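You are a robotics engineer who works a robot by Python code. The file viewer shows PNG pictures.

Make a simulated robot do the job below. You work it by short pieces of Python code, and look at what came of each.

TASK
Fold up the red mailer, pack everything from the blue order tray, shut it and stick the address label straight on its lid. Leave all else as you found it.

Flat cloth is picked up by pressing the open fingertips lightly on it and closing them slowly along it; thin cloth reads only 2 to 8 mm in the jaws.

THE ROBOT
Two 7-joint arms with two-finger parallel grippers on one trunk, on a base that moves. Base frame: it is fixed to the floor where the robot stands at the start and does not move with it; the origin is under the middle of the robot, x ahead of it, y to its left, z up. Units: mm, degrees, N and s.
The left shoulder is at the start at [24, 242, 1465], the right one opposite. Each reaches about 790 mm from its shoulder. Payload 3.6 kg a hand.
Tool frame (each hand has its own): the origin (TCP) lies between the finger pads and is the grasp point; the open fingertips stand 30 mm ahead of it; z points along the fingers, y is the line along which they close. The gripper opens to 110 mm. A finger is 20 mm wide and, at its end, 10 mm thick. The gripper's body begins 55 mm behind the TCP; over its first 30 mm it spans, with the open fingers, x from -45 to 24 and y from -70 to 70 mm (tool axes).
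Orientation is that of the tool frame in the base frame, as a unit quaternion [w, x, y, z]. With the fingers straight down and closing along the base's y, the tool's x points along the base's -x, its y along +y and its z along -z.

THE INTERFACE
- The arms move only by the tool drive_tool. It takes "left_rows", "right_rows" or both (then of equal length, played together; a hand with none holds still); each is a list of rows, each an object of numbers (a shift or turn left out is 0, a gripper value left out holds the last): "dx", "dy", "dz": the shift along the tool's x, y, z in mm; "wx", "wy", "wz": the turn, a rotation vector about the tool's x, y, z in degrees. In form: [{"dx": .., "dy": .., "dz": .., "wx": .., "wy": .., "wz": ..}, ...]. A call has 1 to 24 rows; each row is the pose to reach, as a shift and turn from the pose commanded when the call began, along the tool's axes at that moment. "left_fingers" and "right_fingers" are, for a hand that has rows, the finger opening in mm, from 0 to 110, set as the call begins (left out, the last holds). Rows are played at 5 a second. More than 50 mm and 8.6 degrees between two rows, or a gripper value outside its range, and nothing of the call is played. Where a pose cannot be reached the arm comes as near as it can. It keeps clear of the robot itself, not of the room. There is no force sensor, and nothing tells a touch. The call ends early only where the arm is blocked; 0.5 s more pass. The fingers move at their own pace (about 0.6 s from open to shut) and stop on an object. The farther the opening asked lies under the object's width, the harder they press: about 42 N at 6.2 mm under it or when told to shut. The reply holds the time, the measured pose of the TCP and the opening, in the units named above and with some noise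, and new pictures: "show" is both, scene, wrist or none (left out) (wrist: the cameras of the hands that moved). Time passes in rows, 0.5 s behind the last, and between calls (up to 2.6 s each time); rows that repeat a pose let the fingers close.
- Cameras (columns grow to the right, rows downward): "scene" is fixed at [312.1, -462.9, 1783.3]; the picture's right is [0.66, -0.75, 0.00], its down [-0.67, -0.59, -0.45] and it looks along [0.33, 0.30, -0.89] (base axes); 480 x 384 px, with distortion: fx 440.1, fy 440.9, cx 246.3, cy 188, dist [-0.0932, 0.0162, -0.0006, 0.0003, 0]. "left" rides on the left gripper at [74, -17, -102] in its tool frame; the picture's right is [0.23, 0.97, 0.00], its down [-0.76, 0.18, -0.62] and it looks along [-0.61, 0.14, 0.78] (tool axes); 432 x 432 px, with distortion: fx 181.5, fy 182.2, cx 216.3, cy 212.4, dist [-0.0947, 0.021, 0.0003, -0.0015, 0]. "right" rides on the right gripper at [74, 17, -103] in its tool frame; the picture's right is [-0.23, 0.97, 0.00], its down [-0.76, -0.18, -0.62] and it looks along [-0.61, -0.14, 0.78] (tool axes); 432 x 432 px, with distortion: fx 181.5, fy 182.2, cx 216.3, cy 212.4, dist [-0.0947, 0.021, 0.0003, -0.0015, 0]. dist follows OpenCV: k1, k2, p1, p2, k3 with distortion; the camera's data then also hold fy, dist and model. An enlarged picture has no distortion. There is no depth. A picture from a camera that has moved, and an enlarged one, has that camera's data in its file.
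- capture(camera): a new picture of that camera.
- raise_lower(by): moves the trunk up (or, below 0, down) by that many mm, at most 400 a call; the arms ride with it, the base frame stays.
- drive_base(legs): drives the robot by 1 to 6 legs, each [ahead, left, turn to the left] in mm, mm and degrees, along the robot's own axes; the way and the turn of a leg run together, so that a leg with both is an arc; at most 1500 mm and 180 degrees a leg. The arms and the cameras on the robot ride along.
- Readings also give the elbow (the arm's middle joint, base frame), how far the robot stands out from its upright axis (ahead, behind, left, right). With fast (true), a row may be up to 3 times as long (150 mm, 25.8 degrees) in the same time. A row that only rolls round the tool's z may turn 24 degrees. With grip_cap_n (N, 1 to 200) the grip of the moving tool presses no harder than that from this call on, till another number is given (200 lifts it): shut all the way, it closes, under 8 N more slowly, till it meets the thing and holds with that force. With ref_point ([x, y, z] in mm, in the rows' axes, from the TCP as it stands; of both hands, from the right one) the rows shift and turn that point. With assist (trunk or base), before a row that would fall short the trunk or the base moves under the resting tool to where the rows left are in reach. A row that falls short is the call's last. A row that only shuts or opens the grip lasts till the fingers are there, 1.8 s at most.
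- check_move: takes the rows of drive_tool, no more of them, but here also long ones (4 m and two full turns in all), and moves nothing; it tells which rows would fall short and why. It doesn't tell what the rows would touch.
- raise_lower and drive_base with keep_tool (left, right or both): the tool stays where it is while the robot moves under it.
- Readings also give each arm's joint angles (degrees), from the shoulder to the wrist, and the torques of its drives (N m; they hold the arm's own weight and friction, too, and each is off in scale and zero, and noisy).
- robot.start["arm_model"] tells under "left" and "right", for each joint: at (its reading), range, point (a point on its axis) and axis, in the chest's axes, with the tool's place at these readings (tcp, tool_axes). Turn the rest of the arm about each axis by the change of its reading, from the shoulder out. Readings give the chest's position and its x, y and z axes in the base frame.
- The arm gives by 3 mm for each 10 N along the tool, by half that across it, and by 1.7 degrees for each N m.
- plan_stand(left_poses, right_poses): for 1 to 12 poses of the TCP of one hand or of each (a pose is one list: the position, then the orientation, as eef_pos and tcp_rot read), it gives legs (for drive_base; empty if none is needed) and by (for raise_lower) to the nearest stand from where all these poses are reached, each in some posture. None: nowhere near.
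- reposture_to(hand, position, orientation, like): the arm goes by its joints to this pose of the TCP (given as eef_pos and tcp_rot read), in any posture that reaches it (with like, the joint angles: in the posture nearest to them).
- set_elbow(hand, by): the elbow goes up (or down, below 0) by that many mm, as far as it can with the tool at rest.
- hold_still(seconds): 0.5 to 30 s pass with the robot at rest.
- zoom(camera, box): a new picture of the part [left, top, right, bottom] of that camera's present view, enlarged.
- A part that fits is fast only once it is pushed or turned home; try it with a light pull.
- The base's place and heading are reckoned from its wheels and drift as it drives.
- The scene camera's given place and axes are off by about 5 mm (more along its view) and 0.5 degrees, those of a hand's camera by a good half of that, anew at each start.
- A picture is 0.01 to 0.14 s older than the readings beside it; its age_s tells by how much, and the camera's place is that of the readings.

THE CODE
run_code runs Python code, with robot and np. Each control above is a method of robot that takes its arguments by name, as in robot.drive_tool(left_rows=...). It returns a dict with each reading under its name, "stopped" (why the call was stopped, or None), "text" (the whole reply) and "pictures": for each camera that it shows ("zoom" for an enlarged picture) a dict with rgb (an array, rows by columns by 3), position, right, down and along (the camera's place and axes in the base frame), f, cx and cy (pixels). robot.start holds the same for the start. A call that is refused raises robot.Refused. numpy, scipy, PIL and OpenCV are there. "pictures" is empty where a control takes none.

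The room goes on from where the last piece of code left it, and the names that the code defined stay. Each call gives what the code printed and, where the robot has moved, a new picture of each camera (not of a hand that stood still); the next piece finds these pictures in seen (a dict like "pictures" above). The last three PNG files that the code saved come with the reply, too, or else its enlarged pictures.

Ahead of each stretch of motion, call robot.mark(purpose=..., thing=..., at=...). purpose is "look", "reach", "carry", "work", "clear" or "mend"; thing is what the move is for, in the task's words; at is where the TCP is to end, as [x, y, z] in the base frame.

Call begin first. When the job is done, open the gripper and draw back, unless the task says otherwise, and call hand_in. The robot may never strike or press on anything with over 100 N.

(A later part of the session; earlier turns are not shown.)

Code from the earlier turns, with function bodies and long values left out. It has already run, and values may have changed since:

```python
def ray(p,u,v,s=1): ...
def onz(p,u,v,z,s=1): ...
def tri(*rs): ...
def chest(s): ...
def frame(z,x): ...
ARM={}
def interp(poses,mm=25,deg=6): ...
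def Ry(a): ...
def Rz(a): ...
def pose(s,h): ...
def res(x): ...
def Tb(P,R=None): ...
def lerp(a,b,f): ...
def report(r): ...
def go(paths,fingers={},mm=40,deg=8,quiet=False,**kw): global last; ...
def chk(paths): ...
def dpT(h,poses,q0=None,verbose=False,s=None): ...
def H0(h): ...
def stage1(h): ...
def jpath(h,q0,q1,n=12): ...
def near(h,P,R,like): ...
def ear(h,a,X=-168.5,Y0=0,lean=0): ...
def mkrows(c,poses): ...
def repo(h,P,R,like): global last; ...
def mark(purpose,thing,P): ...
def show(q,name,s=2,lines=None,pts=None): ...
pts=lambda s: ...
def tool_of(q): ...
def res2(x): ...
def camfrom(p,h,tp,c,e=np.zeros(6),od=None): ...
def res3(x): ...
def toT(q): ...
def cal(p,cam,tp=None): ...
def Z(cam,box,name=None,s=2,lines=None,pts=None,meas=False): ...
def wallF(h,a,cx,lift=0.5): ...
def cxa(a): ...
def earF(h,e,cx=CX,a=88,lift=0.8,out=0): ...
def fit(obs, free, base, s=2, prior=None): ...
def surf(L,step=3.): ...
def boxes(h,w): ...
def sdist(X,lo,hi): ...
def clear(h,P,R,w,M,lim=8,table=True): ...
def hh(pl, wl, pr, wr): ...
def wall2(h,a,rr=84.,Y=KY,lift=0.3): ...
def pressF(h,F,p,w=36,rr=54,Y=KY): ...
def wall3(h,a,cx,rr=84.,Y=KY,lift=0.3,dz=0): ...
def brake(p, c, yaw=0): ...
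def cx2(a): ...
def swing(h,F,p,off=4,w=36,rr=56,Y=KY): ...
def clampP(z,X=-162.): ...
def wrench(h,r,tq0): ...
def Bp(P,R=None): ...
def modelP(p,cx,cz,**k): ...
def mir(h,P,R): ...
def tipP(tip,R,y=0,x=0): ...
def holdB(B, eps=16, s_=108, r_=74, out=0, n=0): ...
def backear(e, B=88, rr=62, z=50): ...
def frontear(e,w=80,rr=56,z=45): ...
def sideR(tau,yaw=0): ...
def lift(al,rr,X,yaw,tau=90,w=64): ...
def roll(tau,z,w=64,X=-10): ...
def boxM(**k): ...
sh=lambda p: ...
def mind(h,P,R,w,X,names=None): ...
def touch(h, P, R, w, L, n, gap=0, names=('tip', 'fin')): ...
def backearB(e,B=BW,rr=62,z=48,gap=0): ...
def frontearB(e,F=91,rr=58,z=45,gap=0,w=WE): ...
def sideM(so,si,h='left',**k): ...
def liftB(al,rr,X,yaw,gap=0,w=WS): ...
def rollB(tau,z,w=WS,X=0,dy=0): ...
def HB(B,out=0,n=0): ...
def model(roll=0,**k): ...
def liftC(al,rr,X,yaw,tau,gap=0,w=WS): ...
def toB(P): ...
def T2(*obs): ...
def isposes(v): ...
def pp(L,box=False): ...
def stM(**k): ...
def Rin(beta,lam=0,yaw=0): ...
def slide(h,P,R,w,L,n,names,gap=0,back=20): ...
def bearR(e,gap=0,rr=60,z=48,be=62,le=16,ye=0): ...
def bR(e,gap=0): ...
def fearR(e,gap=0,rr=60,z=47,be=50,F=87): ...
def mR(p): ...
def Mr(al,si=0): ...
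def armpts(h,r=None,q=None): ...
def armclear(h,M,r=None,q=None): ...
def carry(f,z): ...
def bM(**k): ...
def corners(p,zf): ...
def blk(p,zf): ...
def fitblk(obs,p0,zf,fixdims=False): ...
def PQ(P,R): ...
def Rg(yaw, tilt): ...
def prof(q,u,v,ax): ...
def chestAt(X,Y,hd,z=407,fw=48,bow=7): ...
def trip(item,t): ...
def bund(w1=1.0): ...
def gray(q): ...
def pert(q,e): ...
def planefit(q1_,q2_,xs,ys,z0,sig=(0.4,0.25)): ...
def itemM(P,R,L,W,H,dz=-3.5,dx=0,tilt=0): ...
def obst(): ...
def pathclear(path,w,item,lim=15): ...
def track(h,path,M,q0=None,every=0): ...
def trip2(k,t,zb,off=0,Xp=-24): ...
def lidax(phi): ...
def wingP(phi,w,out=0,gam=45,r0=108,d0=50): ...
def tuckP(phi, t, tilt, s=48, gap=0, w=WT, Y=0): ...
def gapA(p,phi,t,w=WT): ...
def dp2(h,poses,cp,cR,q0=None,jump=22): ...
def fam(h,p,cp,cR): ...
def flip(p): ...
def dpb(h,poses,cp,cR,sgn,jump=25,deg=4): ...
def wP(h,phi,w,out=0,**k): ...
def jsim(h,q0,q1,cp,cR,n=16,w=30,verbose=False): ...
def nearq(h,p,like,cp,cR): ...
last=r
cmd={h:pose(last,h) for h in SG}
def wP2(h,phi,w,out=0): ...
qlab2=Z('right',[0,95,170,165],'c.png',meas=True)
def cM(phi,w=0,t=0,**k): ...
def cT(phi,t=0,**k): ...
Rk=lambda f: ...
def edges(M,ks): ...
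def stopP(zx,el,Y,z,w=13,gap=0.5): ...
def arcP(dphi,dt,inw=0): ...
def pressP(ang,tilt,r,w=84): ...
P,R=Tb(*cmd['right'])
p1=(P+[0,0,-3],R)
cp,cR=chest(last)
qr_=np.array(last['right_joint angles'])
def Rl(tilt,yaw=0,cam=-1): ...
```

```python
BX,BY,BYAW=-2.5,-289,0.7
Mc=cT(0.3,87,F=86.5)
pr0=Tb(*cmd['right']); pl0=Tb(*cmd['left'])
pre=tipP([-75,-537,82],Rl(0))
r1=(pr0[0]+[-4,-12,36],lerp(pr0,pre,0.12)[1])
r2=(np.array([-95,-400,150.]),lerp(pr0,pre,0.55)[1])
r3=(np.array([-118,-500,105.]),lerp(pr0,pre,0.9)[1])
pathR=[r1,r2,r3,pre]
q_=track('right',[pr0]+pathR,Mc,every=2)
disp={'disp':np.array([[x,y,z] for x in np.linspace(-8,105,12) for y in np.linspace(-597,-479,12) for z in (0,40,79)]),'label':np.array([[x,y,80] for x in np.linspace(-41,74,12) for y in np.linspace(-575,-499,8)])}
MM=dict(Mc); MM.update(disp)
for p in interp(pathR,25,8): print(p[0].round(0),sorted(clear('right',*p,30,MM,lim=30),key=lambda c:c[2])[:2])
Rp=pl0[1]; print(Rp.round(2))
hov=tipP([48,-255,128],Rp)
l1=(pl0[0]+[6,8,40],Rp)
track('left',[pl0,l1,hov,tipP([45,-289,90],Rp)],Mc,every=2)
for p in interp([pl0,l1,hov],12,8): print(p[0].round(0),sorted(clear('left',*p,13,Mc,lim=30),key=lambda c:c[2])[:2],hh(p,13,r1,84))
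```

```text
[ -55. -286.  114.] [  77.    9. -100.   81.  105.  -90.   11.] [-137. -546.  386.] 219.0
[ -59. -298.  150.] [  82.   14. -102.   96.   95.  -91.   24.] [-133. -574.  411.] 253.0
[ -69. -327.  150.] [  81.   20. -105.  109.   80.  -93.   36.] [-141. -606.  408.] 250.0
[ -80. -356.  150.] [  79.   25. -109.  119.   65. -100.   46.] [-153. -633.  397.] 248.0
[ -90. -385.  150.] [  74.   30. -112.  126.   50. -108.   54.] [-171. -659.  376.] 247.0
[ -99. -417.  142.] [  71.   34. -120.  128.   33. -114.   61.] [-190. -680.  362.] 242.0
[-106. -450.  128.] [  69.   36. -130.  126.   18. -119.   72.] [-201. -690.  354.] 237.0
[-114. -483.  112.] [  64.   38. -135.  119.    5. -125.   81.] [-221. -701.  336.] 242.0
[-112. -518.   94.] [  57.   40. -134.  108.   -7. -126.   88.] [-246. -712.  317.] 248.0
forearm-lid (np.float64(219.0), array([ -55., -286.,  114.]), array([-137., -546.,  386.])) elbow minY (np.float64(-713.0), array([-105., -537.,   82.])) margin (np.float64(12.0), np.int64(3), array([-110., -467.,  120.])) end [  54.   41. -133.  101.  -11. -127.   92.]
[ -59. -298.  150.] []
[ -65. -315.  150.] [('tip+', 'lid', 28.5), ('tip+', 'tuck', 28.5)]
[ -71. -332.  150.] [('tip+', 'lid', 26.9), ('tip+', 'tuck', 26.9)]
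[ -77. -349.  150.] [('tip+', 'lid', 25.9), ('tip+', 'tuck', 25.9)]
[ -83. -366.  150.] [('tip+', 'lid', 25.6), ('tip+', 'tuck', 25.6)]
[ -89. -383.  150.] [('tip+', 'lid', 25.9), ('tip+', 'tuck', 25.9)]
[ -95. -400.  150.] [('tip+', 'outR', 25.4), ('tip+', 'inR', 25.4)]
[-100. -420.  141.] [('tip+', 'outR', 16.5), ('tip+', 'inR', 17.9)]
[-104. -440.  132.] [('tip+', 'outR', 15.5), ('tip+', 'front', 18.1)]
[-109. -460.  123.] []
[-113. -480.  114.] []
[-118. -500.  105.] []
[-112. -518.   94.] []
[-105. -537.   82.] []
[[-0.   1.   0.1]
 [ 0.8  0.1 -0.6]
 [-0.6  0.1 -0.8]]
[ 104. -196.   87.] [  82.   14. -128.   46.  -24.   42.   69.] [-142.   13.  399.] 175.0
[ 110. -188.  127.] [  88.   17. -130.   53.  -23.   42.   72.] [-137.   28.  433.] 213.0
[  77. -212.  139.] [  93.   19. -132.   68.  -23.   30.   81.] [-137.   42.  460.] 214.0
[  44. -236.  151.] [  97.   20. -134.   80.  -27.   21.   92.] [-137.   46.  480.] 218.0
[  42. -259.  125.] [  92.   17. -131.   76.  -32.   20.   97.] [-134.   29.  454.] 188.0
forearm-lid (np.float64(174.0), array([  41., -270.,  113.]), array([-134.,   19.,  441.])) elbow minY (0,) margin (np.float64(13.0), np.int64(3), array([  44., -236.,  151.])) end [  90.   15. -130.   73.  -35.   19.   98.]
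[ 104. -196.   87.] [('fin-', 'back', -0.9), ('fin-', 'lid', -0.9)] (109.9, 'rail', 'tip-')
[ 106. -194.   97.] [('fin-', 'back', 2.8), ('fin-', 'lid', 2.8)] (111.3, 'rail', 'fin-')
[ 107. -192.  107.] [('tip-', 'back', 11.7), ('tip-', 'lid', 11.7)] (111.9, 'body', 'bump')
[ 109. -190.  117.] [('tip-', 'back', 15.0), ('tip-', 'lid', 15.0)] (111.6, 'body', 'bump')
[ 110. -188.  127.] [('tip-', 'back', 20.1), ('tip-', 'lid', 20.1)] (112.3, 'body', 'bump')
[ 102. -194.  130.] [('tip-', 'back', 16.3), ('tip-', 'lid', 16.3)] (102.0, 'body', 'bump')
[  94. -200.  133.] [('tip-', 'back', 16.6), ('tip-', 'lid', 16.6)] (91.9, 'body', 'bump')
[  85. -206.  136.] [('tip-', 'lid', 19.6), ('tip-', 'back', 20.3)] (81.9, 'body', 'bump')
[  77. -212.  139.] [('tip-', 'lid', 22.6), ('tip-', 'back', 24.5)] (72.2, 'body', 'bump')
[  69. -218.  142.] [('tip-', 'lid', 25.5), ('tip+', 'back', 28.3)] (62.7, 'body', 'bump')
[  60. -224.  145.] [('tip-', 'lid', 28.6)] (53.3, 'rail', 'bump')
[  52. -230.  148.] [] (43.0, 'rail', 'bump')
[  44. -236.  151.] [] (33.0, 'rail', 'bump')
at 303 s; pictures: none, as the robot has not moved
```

```python
mark('clear','red mailer',r1[0])
go({'right':[r1],'left':[l1]},mm=20)
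qb1=Z('scene',(246,238,276,262),'b.png')
qs=Z('scene',(175,130,325,275),'a.png')
qa=Z('left',(0,60,260,320),'c.png',meas=True)
```

```text
rows 3 t 304.4
left [ 110.2 -187.1  127.4] err [-0.1  0.8  0.7] 0.2deg grip 13.2 q [  88.   18. -128.   54.  -26.   41.   74.] tq [24.8  0.5  3.9 -1.9  0.1  0.1 -0. ]
right [ -58.6 -299.3  148.7] err [ 0.6 -1.3 -0.9] 0.2deg grip 84.3 q [  82.   14. -102.   97.   95.  -91.   25.] tq [13.8 -0.3  3.7 -0.2 -0.2 -0.1 -0. ]
at 304 s; pictures: scene, right, left, b.png, a.png, c.png
```

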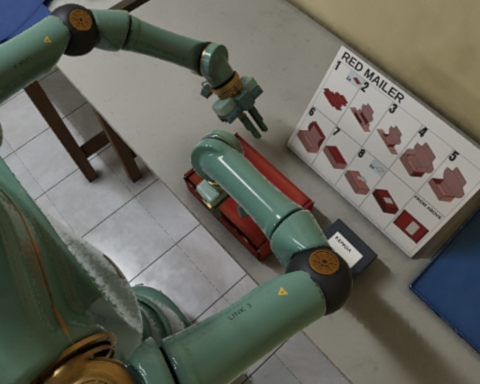

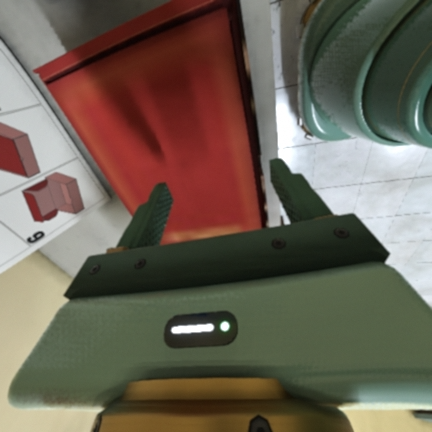

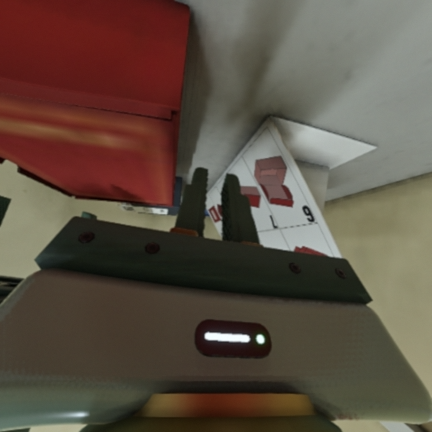

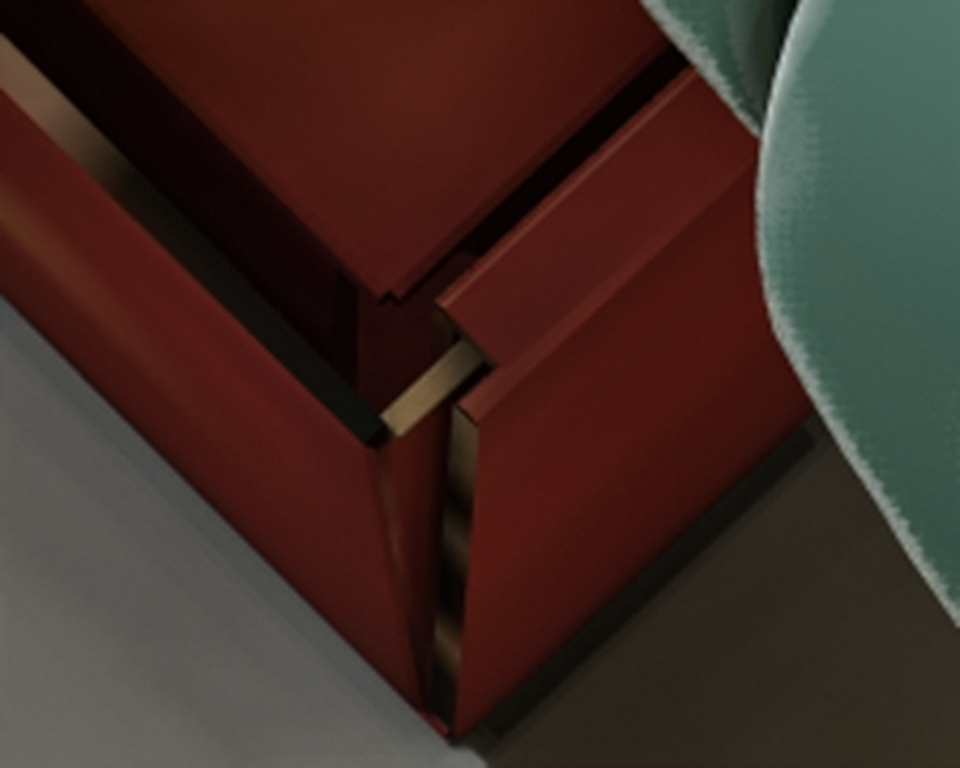

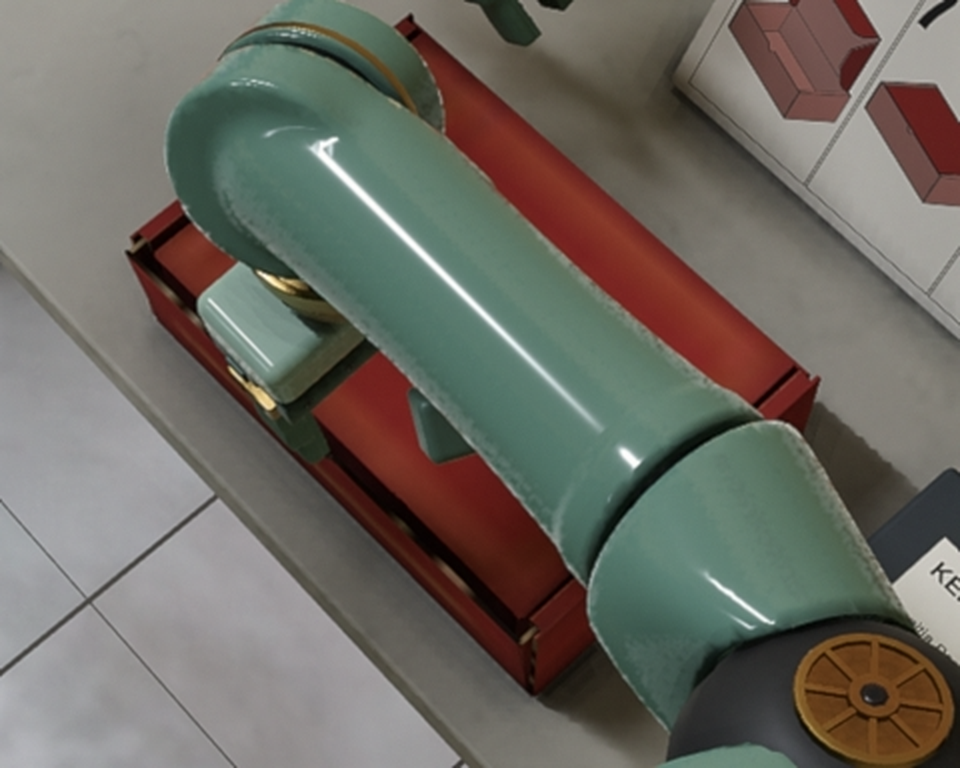

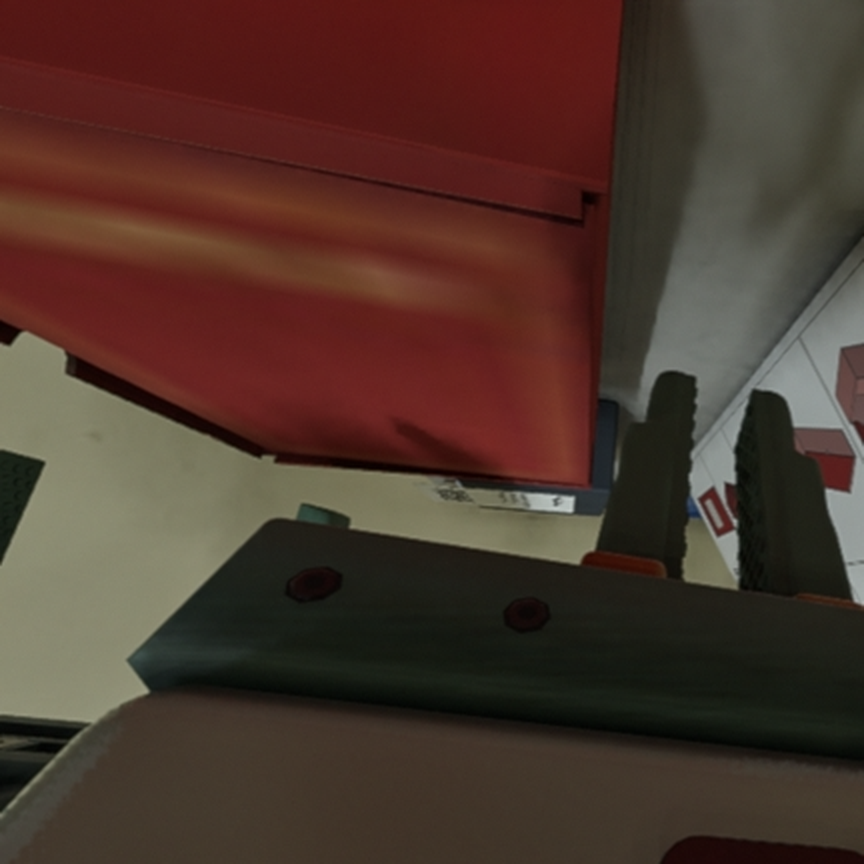

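```python
pr0=Tb(*cmd['right']); pl0=Tb(*cmd['left'])
hov=tipP([58,-240,130],Rp)
pathR=[r2,r3,pre]; pathL=[lerp(pl0,hov,0.4),lerp(pl0,hov,0.85),hov]
chk({'right':pathR,'left':pathL})
mark('reach','address label',pre[0])
go({'right':pathR,'left':pathL},fingers={'right':30,'left':0},mm=40,deg=8.4)
lab=np.array([[-40,-499,80],[-41,-574,80],[73,-576,80],[74,-500,80],[-40,-499,80.]])
qs=Z('scene',(295,205,385,300),'a.png',lines=[lab])
qr=Z('right',(120,60,320,260),'b.png',meas=True,lines=[lab])
qa=Z('left',(60,110,220,270),'c.png',meas=True,lines=[lab])
```

```text
every row is in reach
rows 11 t 307.1
left [  53.5 -219.6  152.2] err [-0.   1.3 -0.5] 0.3deg grip 0.3 q [  98.   22. -134.   79.  -24.   24.   88.] tq [22.2 -0.2  4.8 -1.4  0.   0.  -0. ]
right [-105.6 -536.3   83.2] err [-0.6  0.7  1.2] 0.5deg grip 29.4 q [  51.   43. -128.  102.  -17. -122.   87.] tq [ 7.5  4.5  0.9  1.2 -0.8 -0.9 -0.1]
at 307 s; pictures: scene, right, left, a.png, b.png, c.png
```

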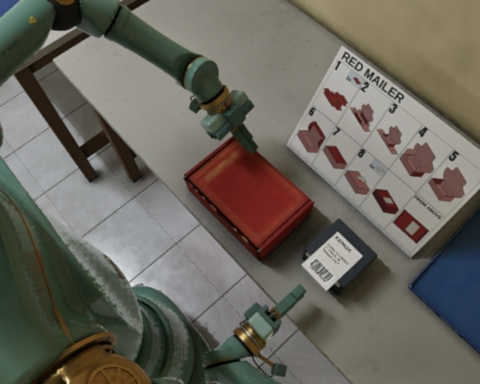

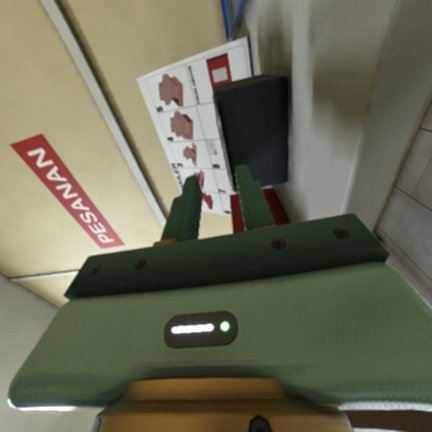

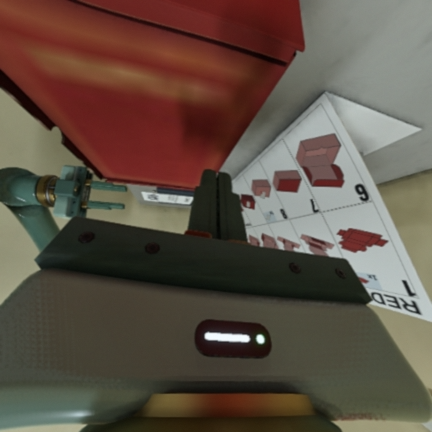

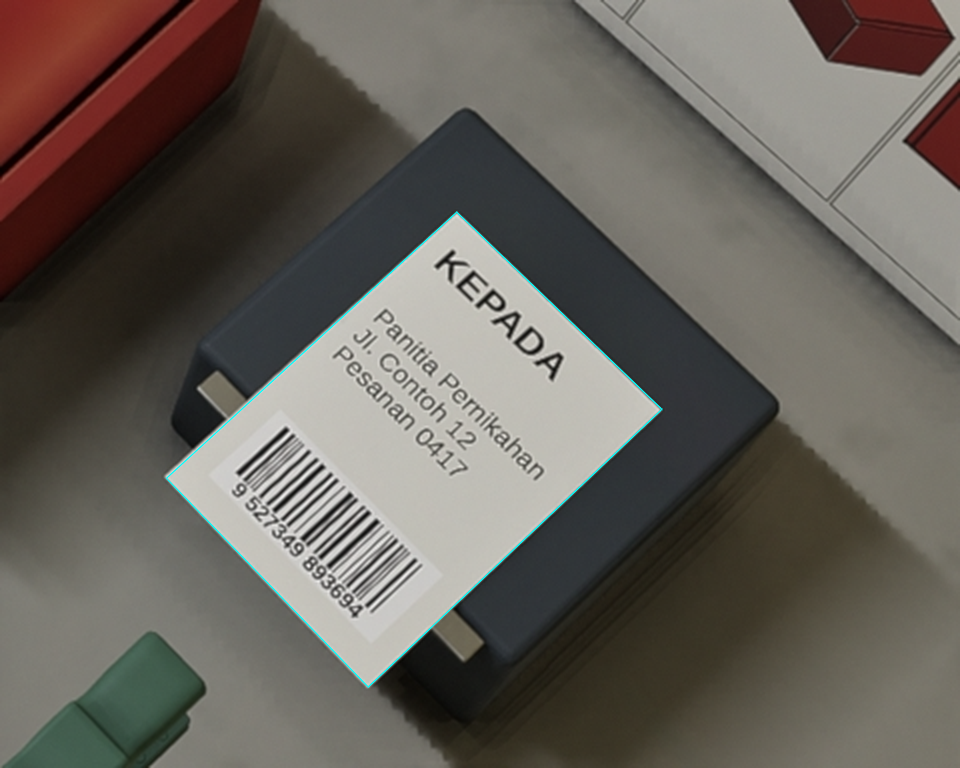

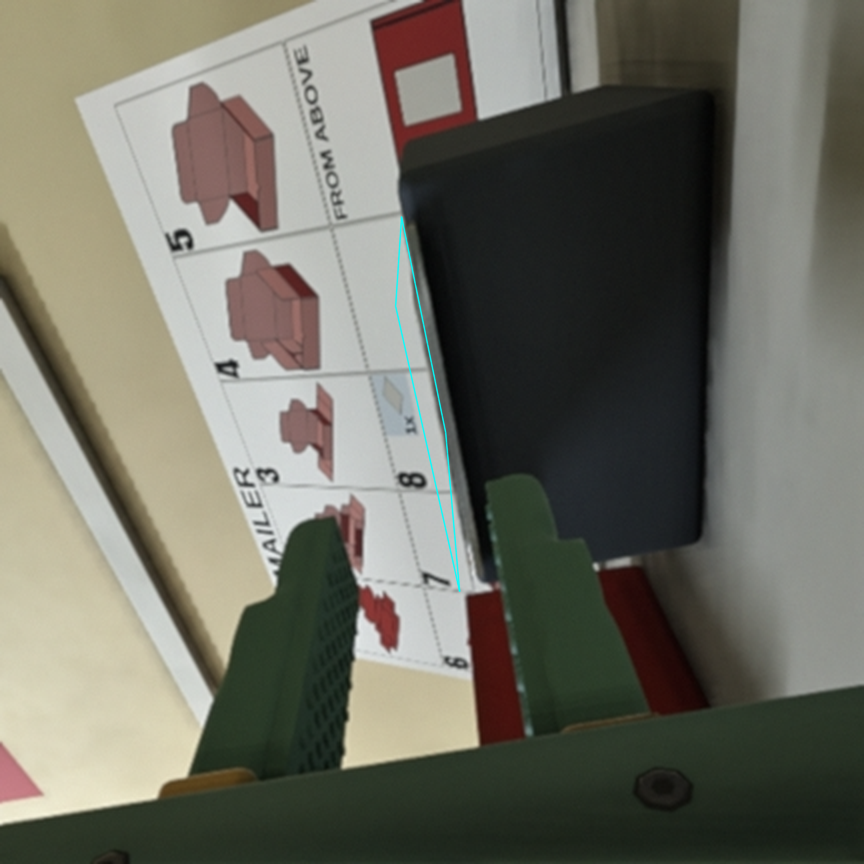

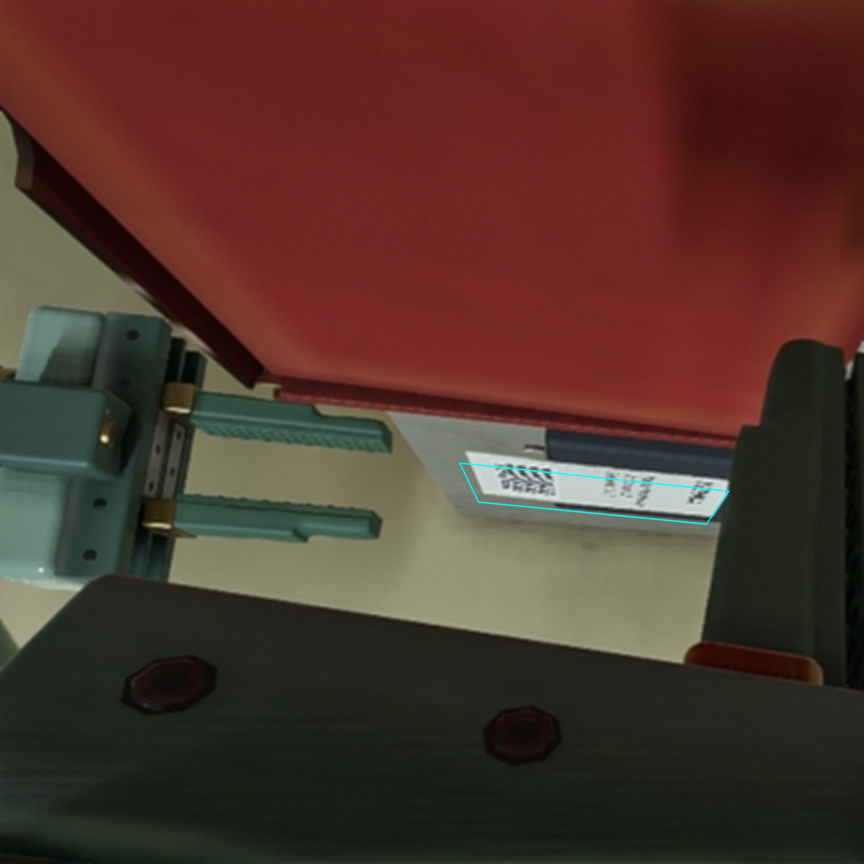

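```python
P,R=Tb(*pose(last,'right'))
fing=[np.array([P+R@[x,y,z] for x,z in((-10,0),(-10,30),(10,30),(10,0))]) for y in(-14.7,14.7)]
qa2=Z('left',(115,175,175,235),'a.png',meas=True,lines=fing)
qr2=Z('right',(195,85,265,205),'b.png',meas=True)
qbox=Z('scene',(175,130,325,270),'c.png')
```

```text
at 307 s; pictures: a.png, b.png, c.png
```

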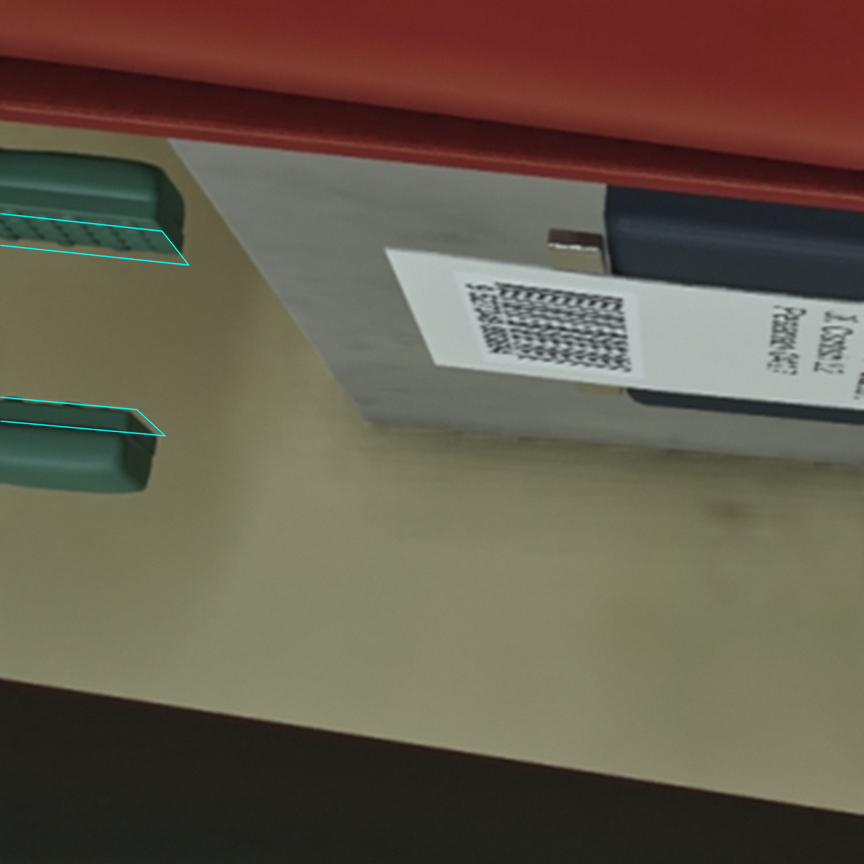

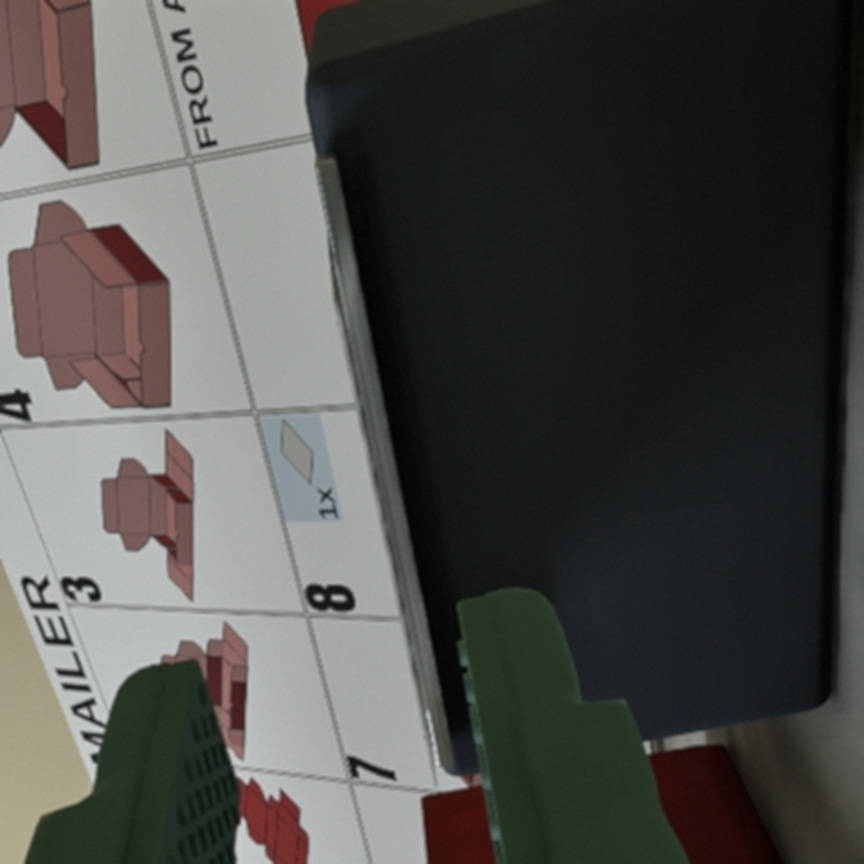

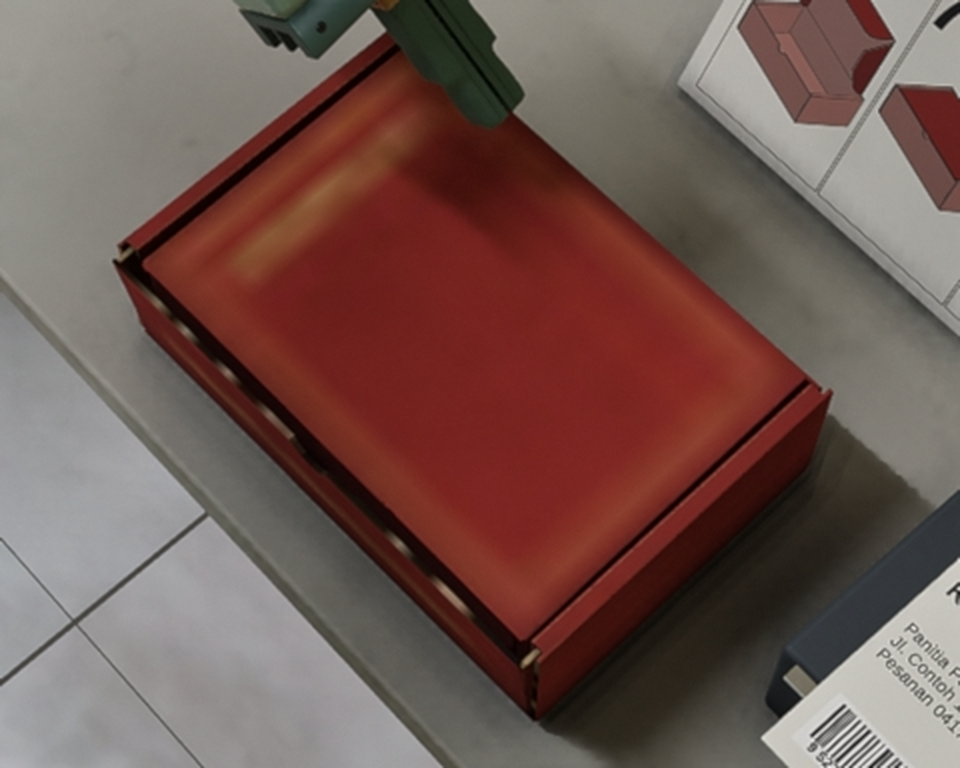

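```python
print('FL',tri(ray(qs,167,477,2),ray(qa2,386,248,2)),tri(ray(qs,167,477,2),ray(qlab2,405,395,2)))
print('FR',tri(ray(qs,368,687,2),ray(qa2,435,365,2)),tri(ray(qs,368,687,2),ray(qlab2,48,515,2)))
print('BL',tri(ray(qs,457,212,2),ray(qlab2,722,414,2)))
print('bar R',tri(ray(qs,468,660,2),ray(qr2,317,157,2)),'bar L',tri(ray(qs,197,387,2),ray(qr2,438,770,2)))
LC=np.array([onz(qs,u,v,76.5,2) for u,v in((167,477),(368,687),(662,409),(457,212))]); print(LC)
print('w',np.linalg.norm(LC[0]-LC[1]),np.linalg.norm(LC[2]-LC[3]),'l',np.linalg.norm(LC[0]-LC[3]),np.linalg.norm(LC[1]-LC[2]))
d=(LC[2]+LC[3]-LC[0]-LC[1])/2; print('yaw',np.degrees(np.arctan2(d[1],d[0]))); d=(LC[0]+LC[3]-LC[1]-LC[2]); print(np.degrees(np.arctan2(-d[0],d[1])))
for nm,(u,v),z in (('lid FL',(143,264),85),('lid FR',(524,641),85),('lid BR',(807,379),85),('out FR',(540,657),87),('out BR',(832,394),87),('out FL',(118,247),87)): print(nm,onz(qbox,u,v,z,2))
print('fingers',onz(qs,152,632,83.2+14.7+8,2),onz(qs,206,688,83.2+14.7+8,2),P)
```

```text
FL (array([ -38. , -498.4,   74.9]), [0.2, 0.2]) (array([ -37.3, -497.5,   74.8]), [1.2, 1.2])
FR (array([ -39.3, -574. ,   75.5]), [0.4, 0.4]) (array([ -38.4, -573.1,   75. ]), [1.4, 1.4])
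BL (array([  76. , -499. ,   76.4]), [0.9, 0.9])
bar R (array([ -15.2, -585.8,   75.7]), [1.1, 1.1]) bar L (array([ -14.8, -486. ,   76.3]), [0.5, 0.5])
[[ -38.7 -498.6   76.5]
 [ -40.1 -574.    76.5]
 [  74.5 -576.    76.5]
 [  75.5 -499.8   76.5]]
w 75.39078135709168 76.2413453183694 l 114.1720587443257 114.56571080079033
yaw -0.7957701439388516
-0.9157065822301503
lid FL [ -88.4 -174.6   85. ]
lid FR [ -82.8 -408.1   85. ]
lid BR [  82.5 -404.    85. ]
out FR [ -83.1 -417.7   87. ]
out BR [  84.4 -416.2   87. ]
out FL [ -91.6 -162.    87. ]
fingers [ -79.1 -528.6  105.9] [ -79.2 -547.9  105.9] [-105.6 -536.3   83.2]
at 307 s; pictures: none, as the robot has not moved
```

```python
gR=Rl(0,-0.85); gP=tipP([-21,-535.5,76],gR)
mid=tipP([-50,-535.3,77],gR)
print(clear('right',*gP,30,{},lim=20))
chk({'right':[mid,gP]})
mark('reach','address label',gP[0])
go({'right':[mid,gP]},mm=25)
P,R=Tb(*pose(last,'right'))
qa2=Z('left',(125,175,185,235),'a.png',meas=True)
qr2=Z('right',(160,100,280,220),'b.png',meas=True)
qs=Z('scene',(295,240,355,300),'c.png')
```

```text
[('rail', 'table', 14.0), ('body', 'table', 7.5)]
every row is in reach
rows 4 t 308.3
left [  53.6 -220.   152.2] err [ 0.   0.9 -0.5] 0.3deg grip 0.3 q [  98.   22. -134.   78.  -24.   24.   87.] tq [22.9  0.1  4.7 -1.1  0.  -0.   0. ]
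right [ -50.2 -534.5   76.9] err [0.8 0.5 0.9] 0.3deg grip 29.4 q [  55.   39. -127.   94.  -15. -114.   86.] tq [ 9.   3.9  1.1  0.5 -0.8 -0.9 -0.1]
at 308 s; pictures: scene, right, a.png, b.png, c.png
```

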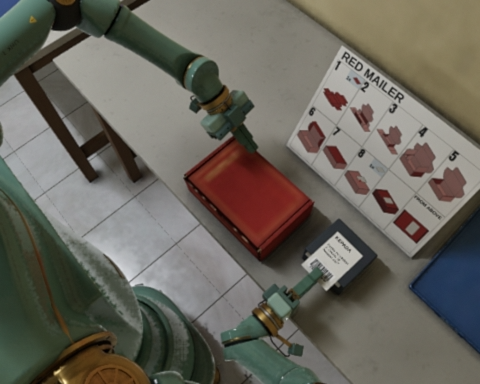

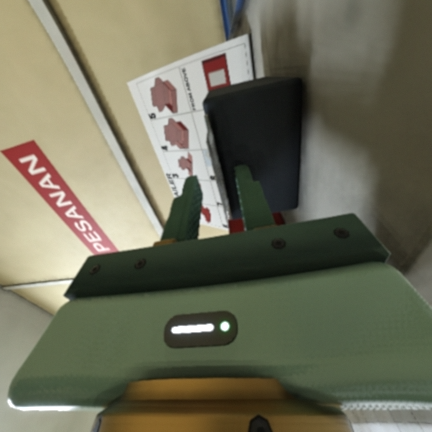

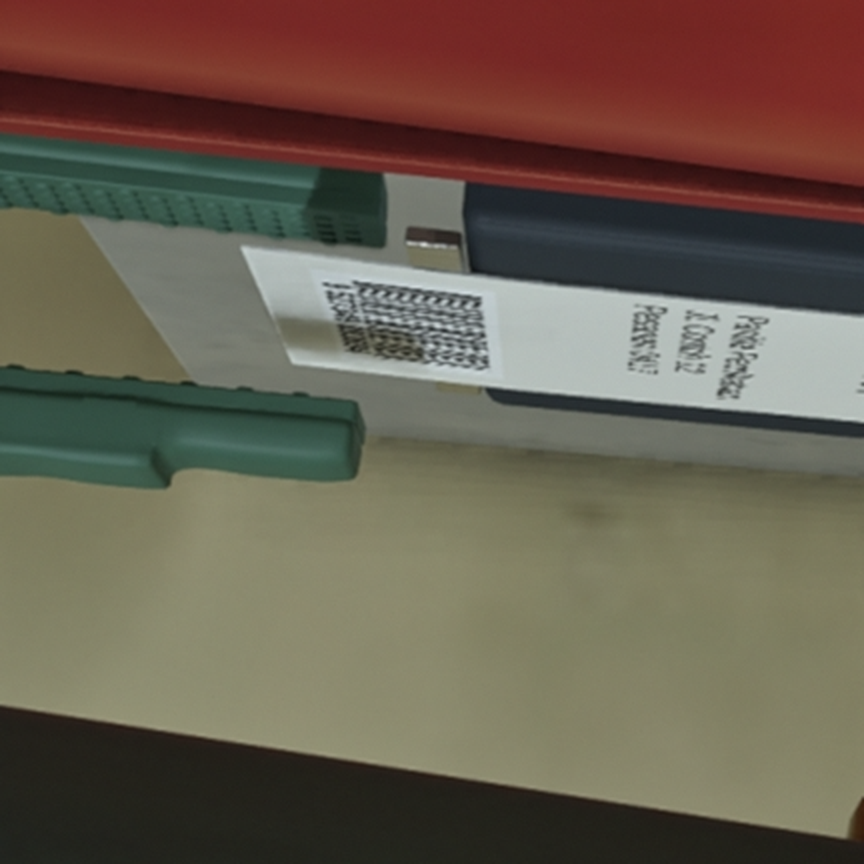

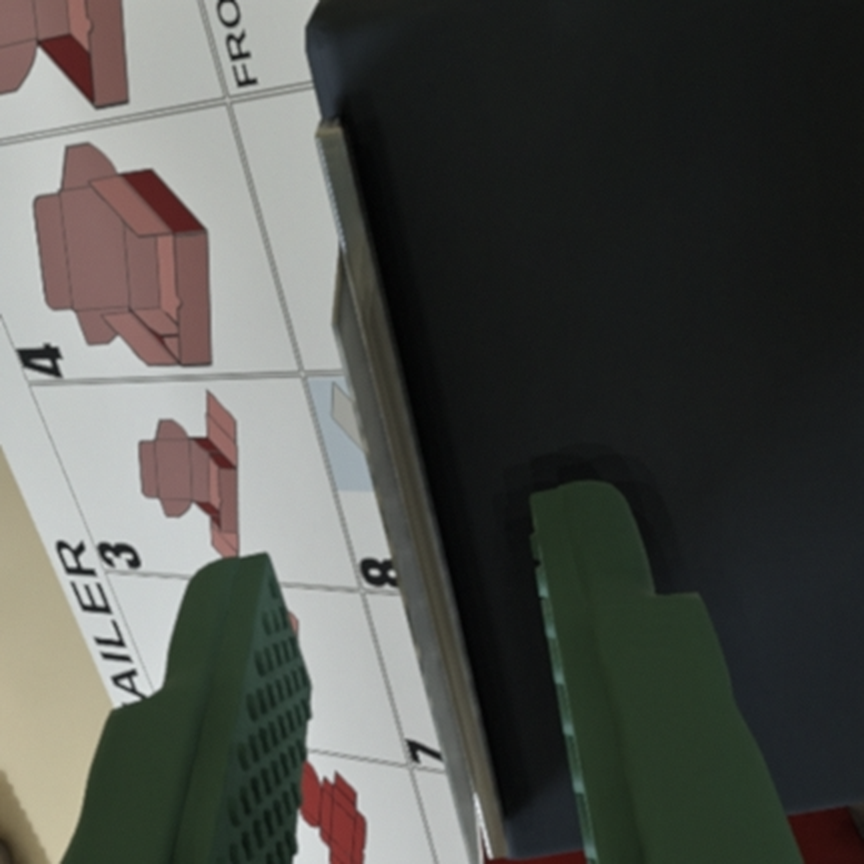

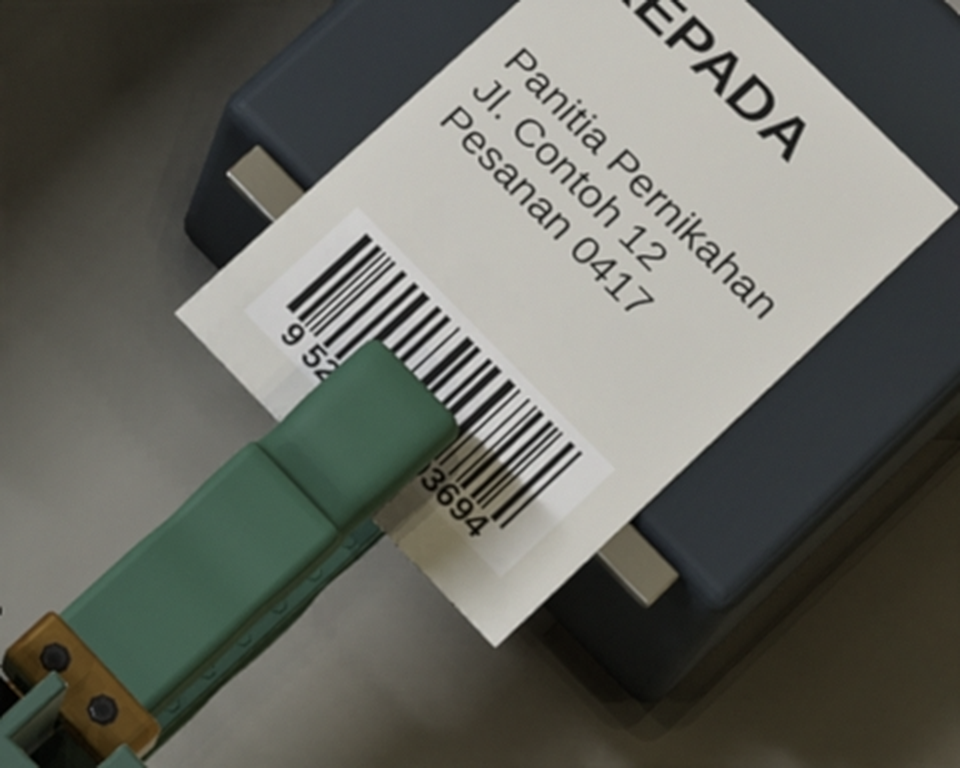

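```python
p1=(gP[0]+[0,0,0.7],gR)
mark('reach','address label',p1[0])
go({'right':[p1]*4},fingers={'right':0},grip_cap_n=30)
qa2=Z('left',(125,175,205,255),'a.png',meas=True)
qr2=Z('right',(160,100,280,220),'b.png',meas=True)
qs1=Z('scene',(295,205,385,300),'c.png')
print(last['text'][:600])
```

```text
rows 4 t 310.0
left [  53.6 -219.9  152.2] err [ 0.   1.  -0.5] 0.3deg grip 0.3 q [  98.   22. -134.   78.  -24.   24.   87.] tq [22.8  0.   4.5 -1.2  0.  -0.   0. ]
right [ -50.3 -534.8   76.9] err [0.7 0.3 0.2] 0.3deg grip 0.0 q [  55.   39. -127.   94.  -15. -114.   86.] tq [ 8.4  3.6  0.9  0.8 -0.7 -0.8 -0.2]
time: 310.0
left_eef_pos: [717.9, -99.1, 931.5]
left_tcp_rot: [0.28, 0.68, 0.644, -0.21]
left_grip_width: 0.3
left_joint angles: [97.7, 21.6, -133.8, 78.5, -24.5, 23.7, 87.4]
left_joint torques: [22.75, 0.03, 4.53, -1.24, 0.04, -0.03, 0.02]
left_elbow: [557.2, 194.8, 1257.1]
right_eef_pos: [580.6, -400.9, 856.2]
right_tcp_rot: [-0.469, 0.468, -0.528, 0.531]
right_grip_width: 0.0
right_joint angles: [55.1, 39.3, -127.1, 94.1, -15.0, -114.2, 86.2]
right_joint torques: [8.36, 3.6, 0.9, 0.8, -0.74, -0.75, -0.19]
right_elbow: [366.9, -547.5, 1085.4]
right joints allow a turn about the tool's z of:
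at 310 s; pictures: scene, right, a.png, b.png, c.png
```

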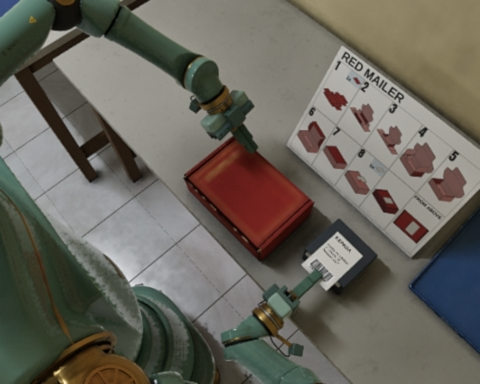

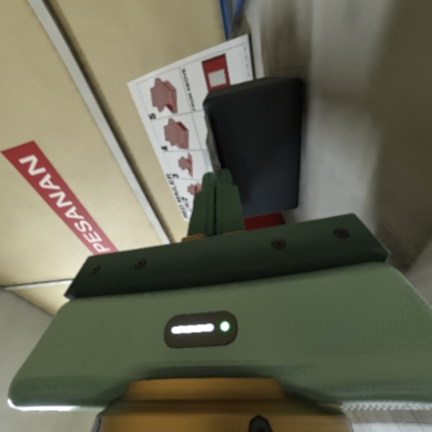

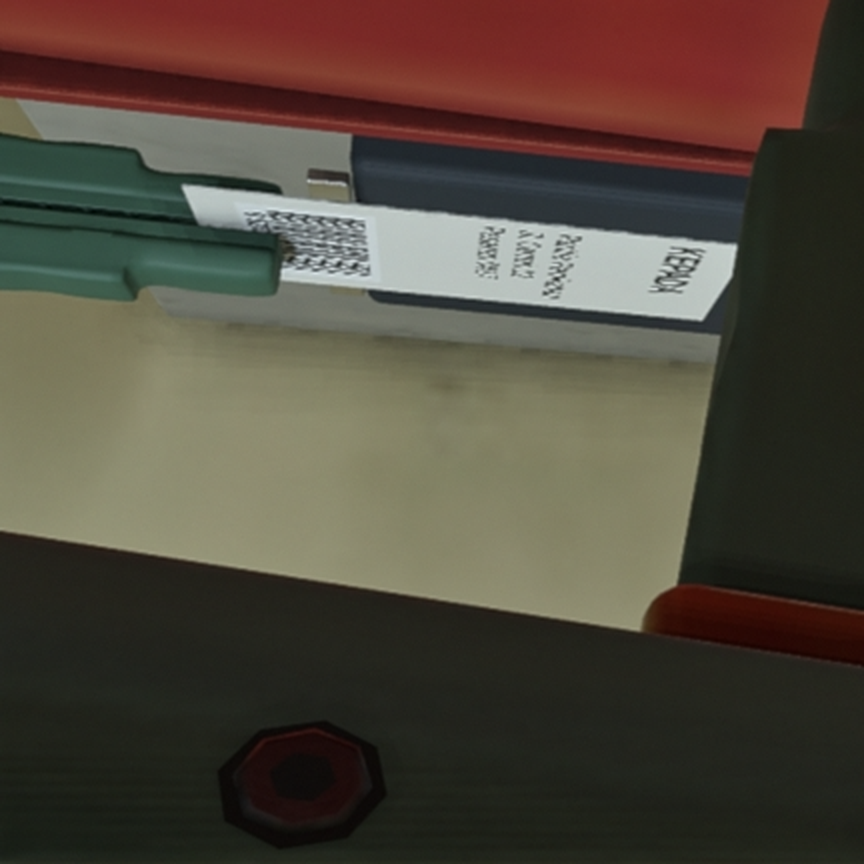

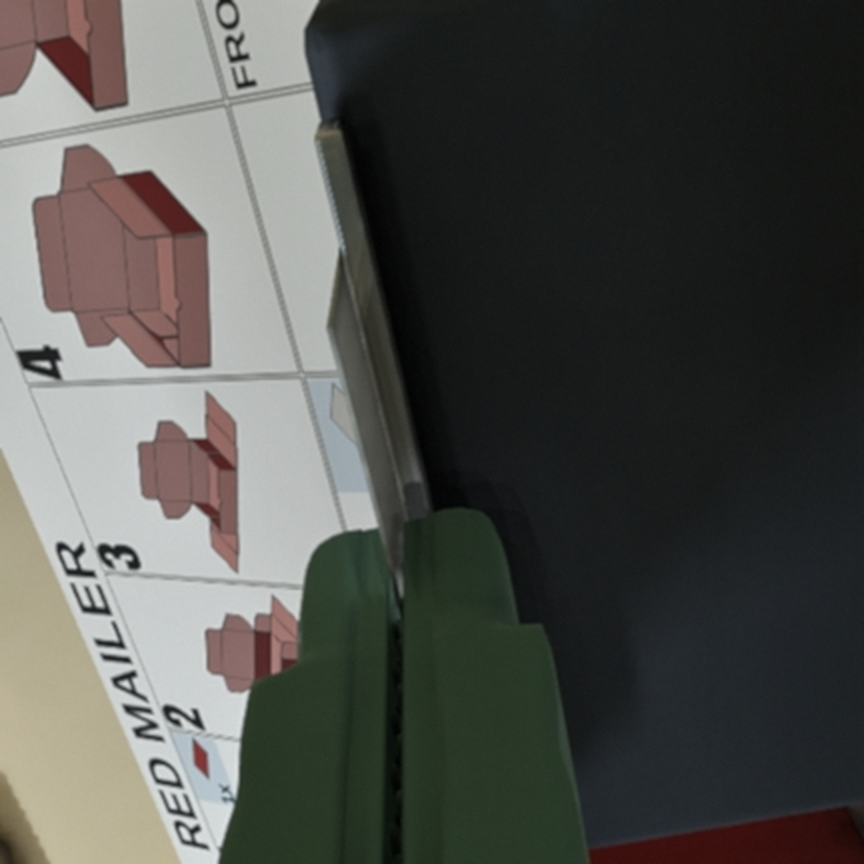

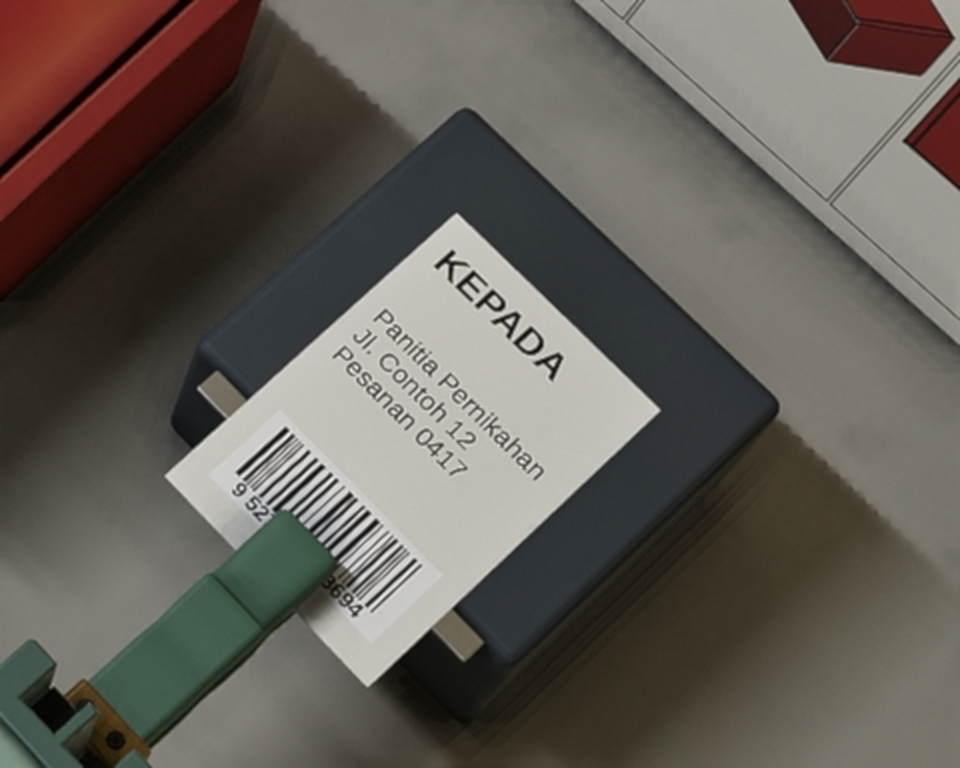

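```python
R1=Rl(5,-0.85); p1=tipP([-25,-535.4,89],R1)
mark('work','address label',p1[0])
go({'right':[p1]},mm=6)
qa2=Z('left',(125,175,205,255),'a.png',meas=True)
qr2=Z('right',(160,100,280,220),'b.png',meas=True)
qs1=Z('scene',(295,205,385,300),'c.png')
```

```text
rows 3 t 311.0
left [  53.7 -219.8  152.1] err [ 0.1  1.1 -0.6] 0.3deg grip 0.3 q [  98.   22. -134.   79.  -24.   24.   87.] tq [22.4  0.2  4.6 -1.3  0.1 -0.   0. ]
right [ -54.  -536.    90.9] err [ 0.9 -1.  -0.7] 0.4deg grip 0.0 q [  58.   43. -127.  102.  -14. -110.   80.] tq [ 8.1  3.   1.3  0.5 -1.  -0.9 -0. ]
at 311 s; pictures: scene, right, a.png, b.png, c.png
```

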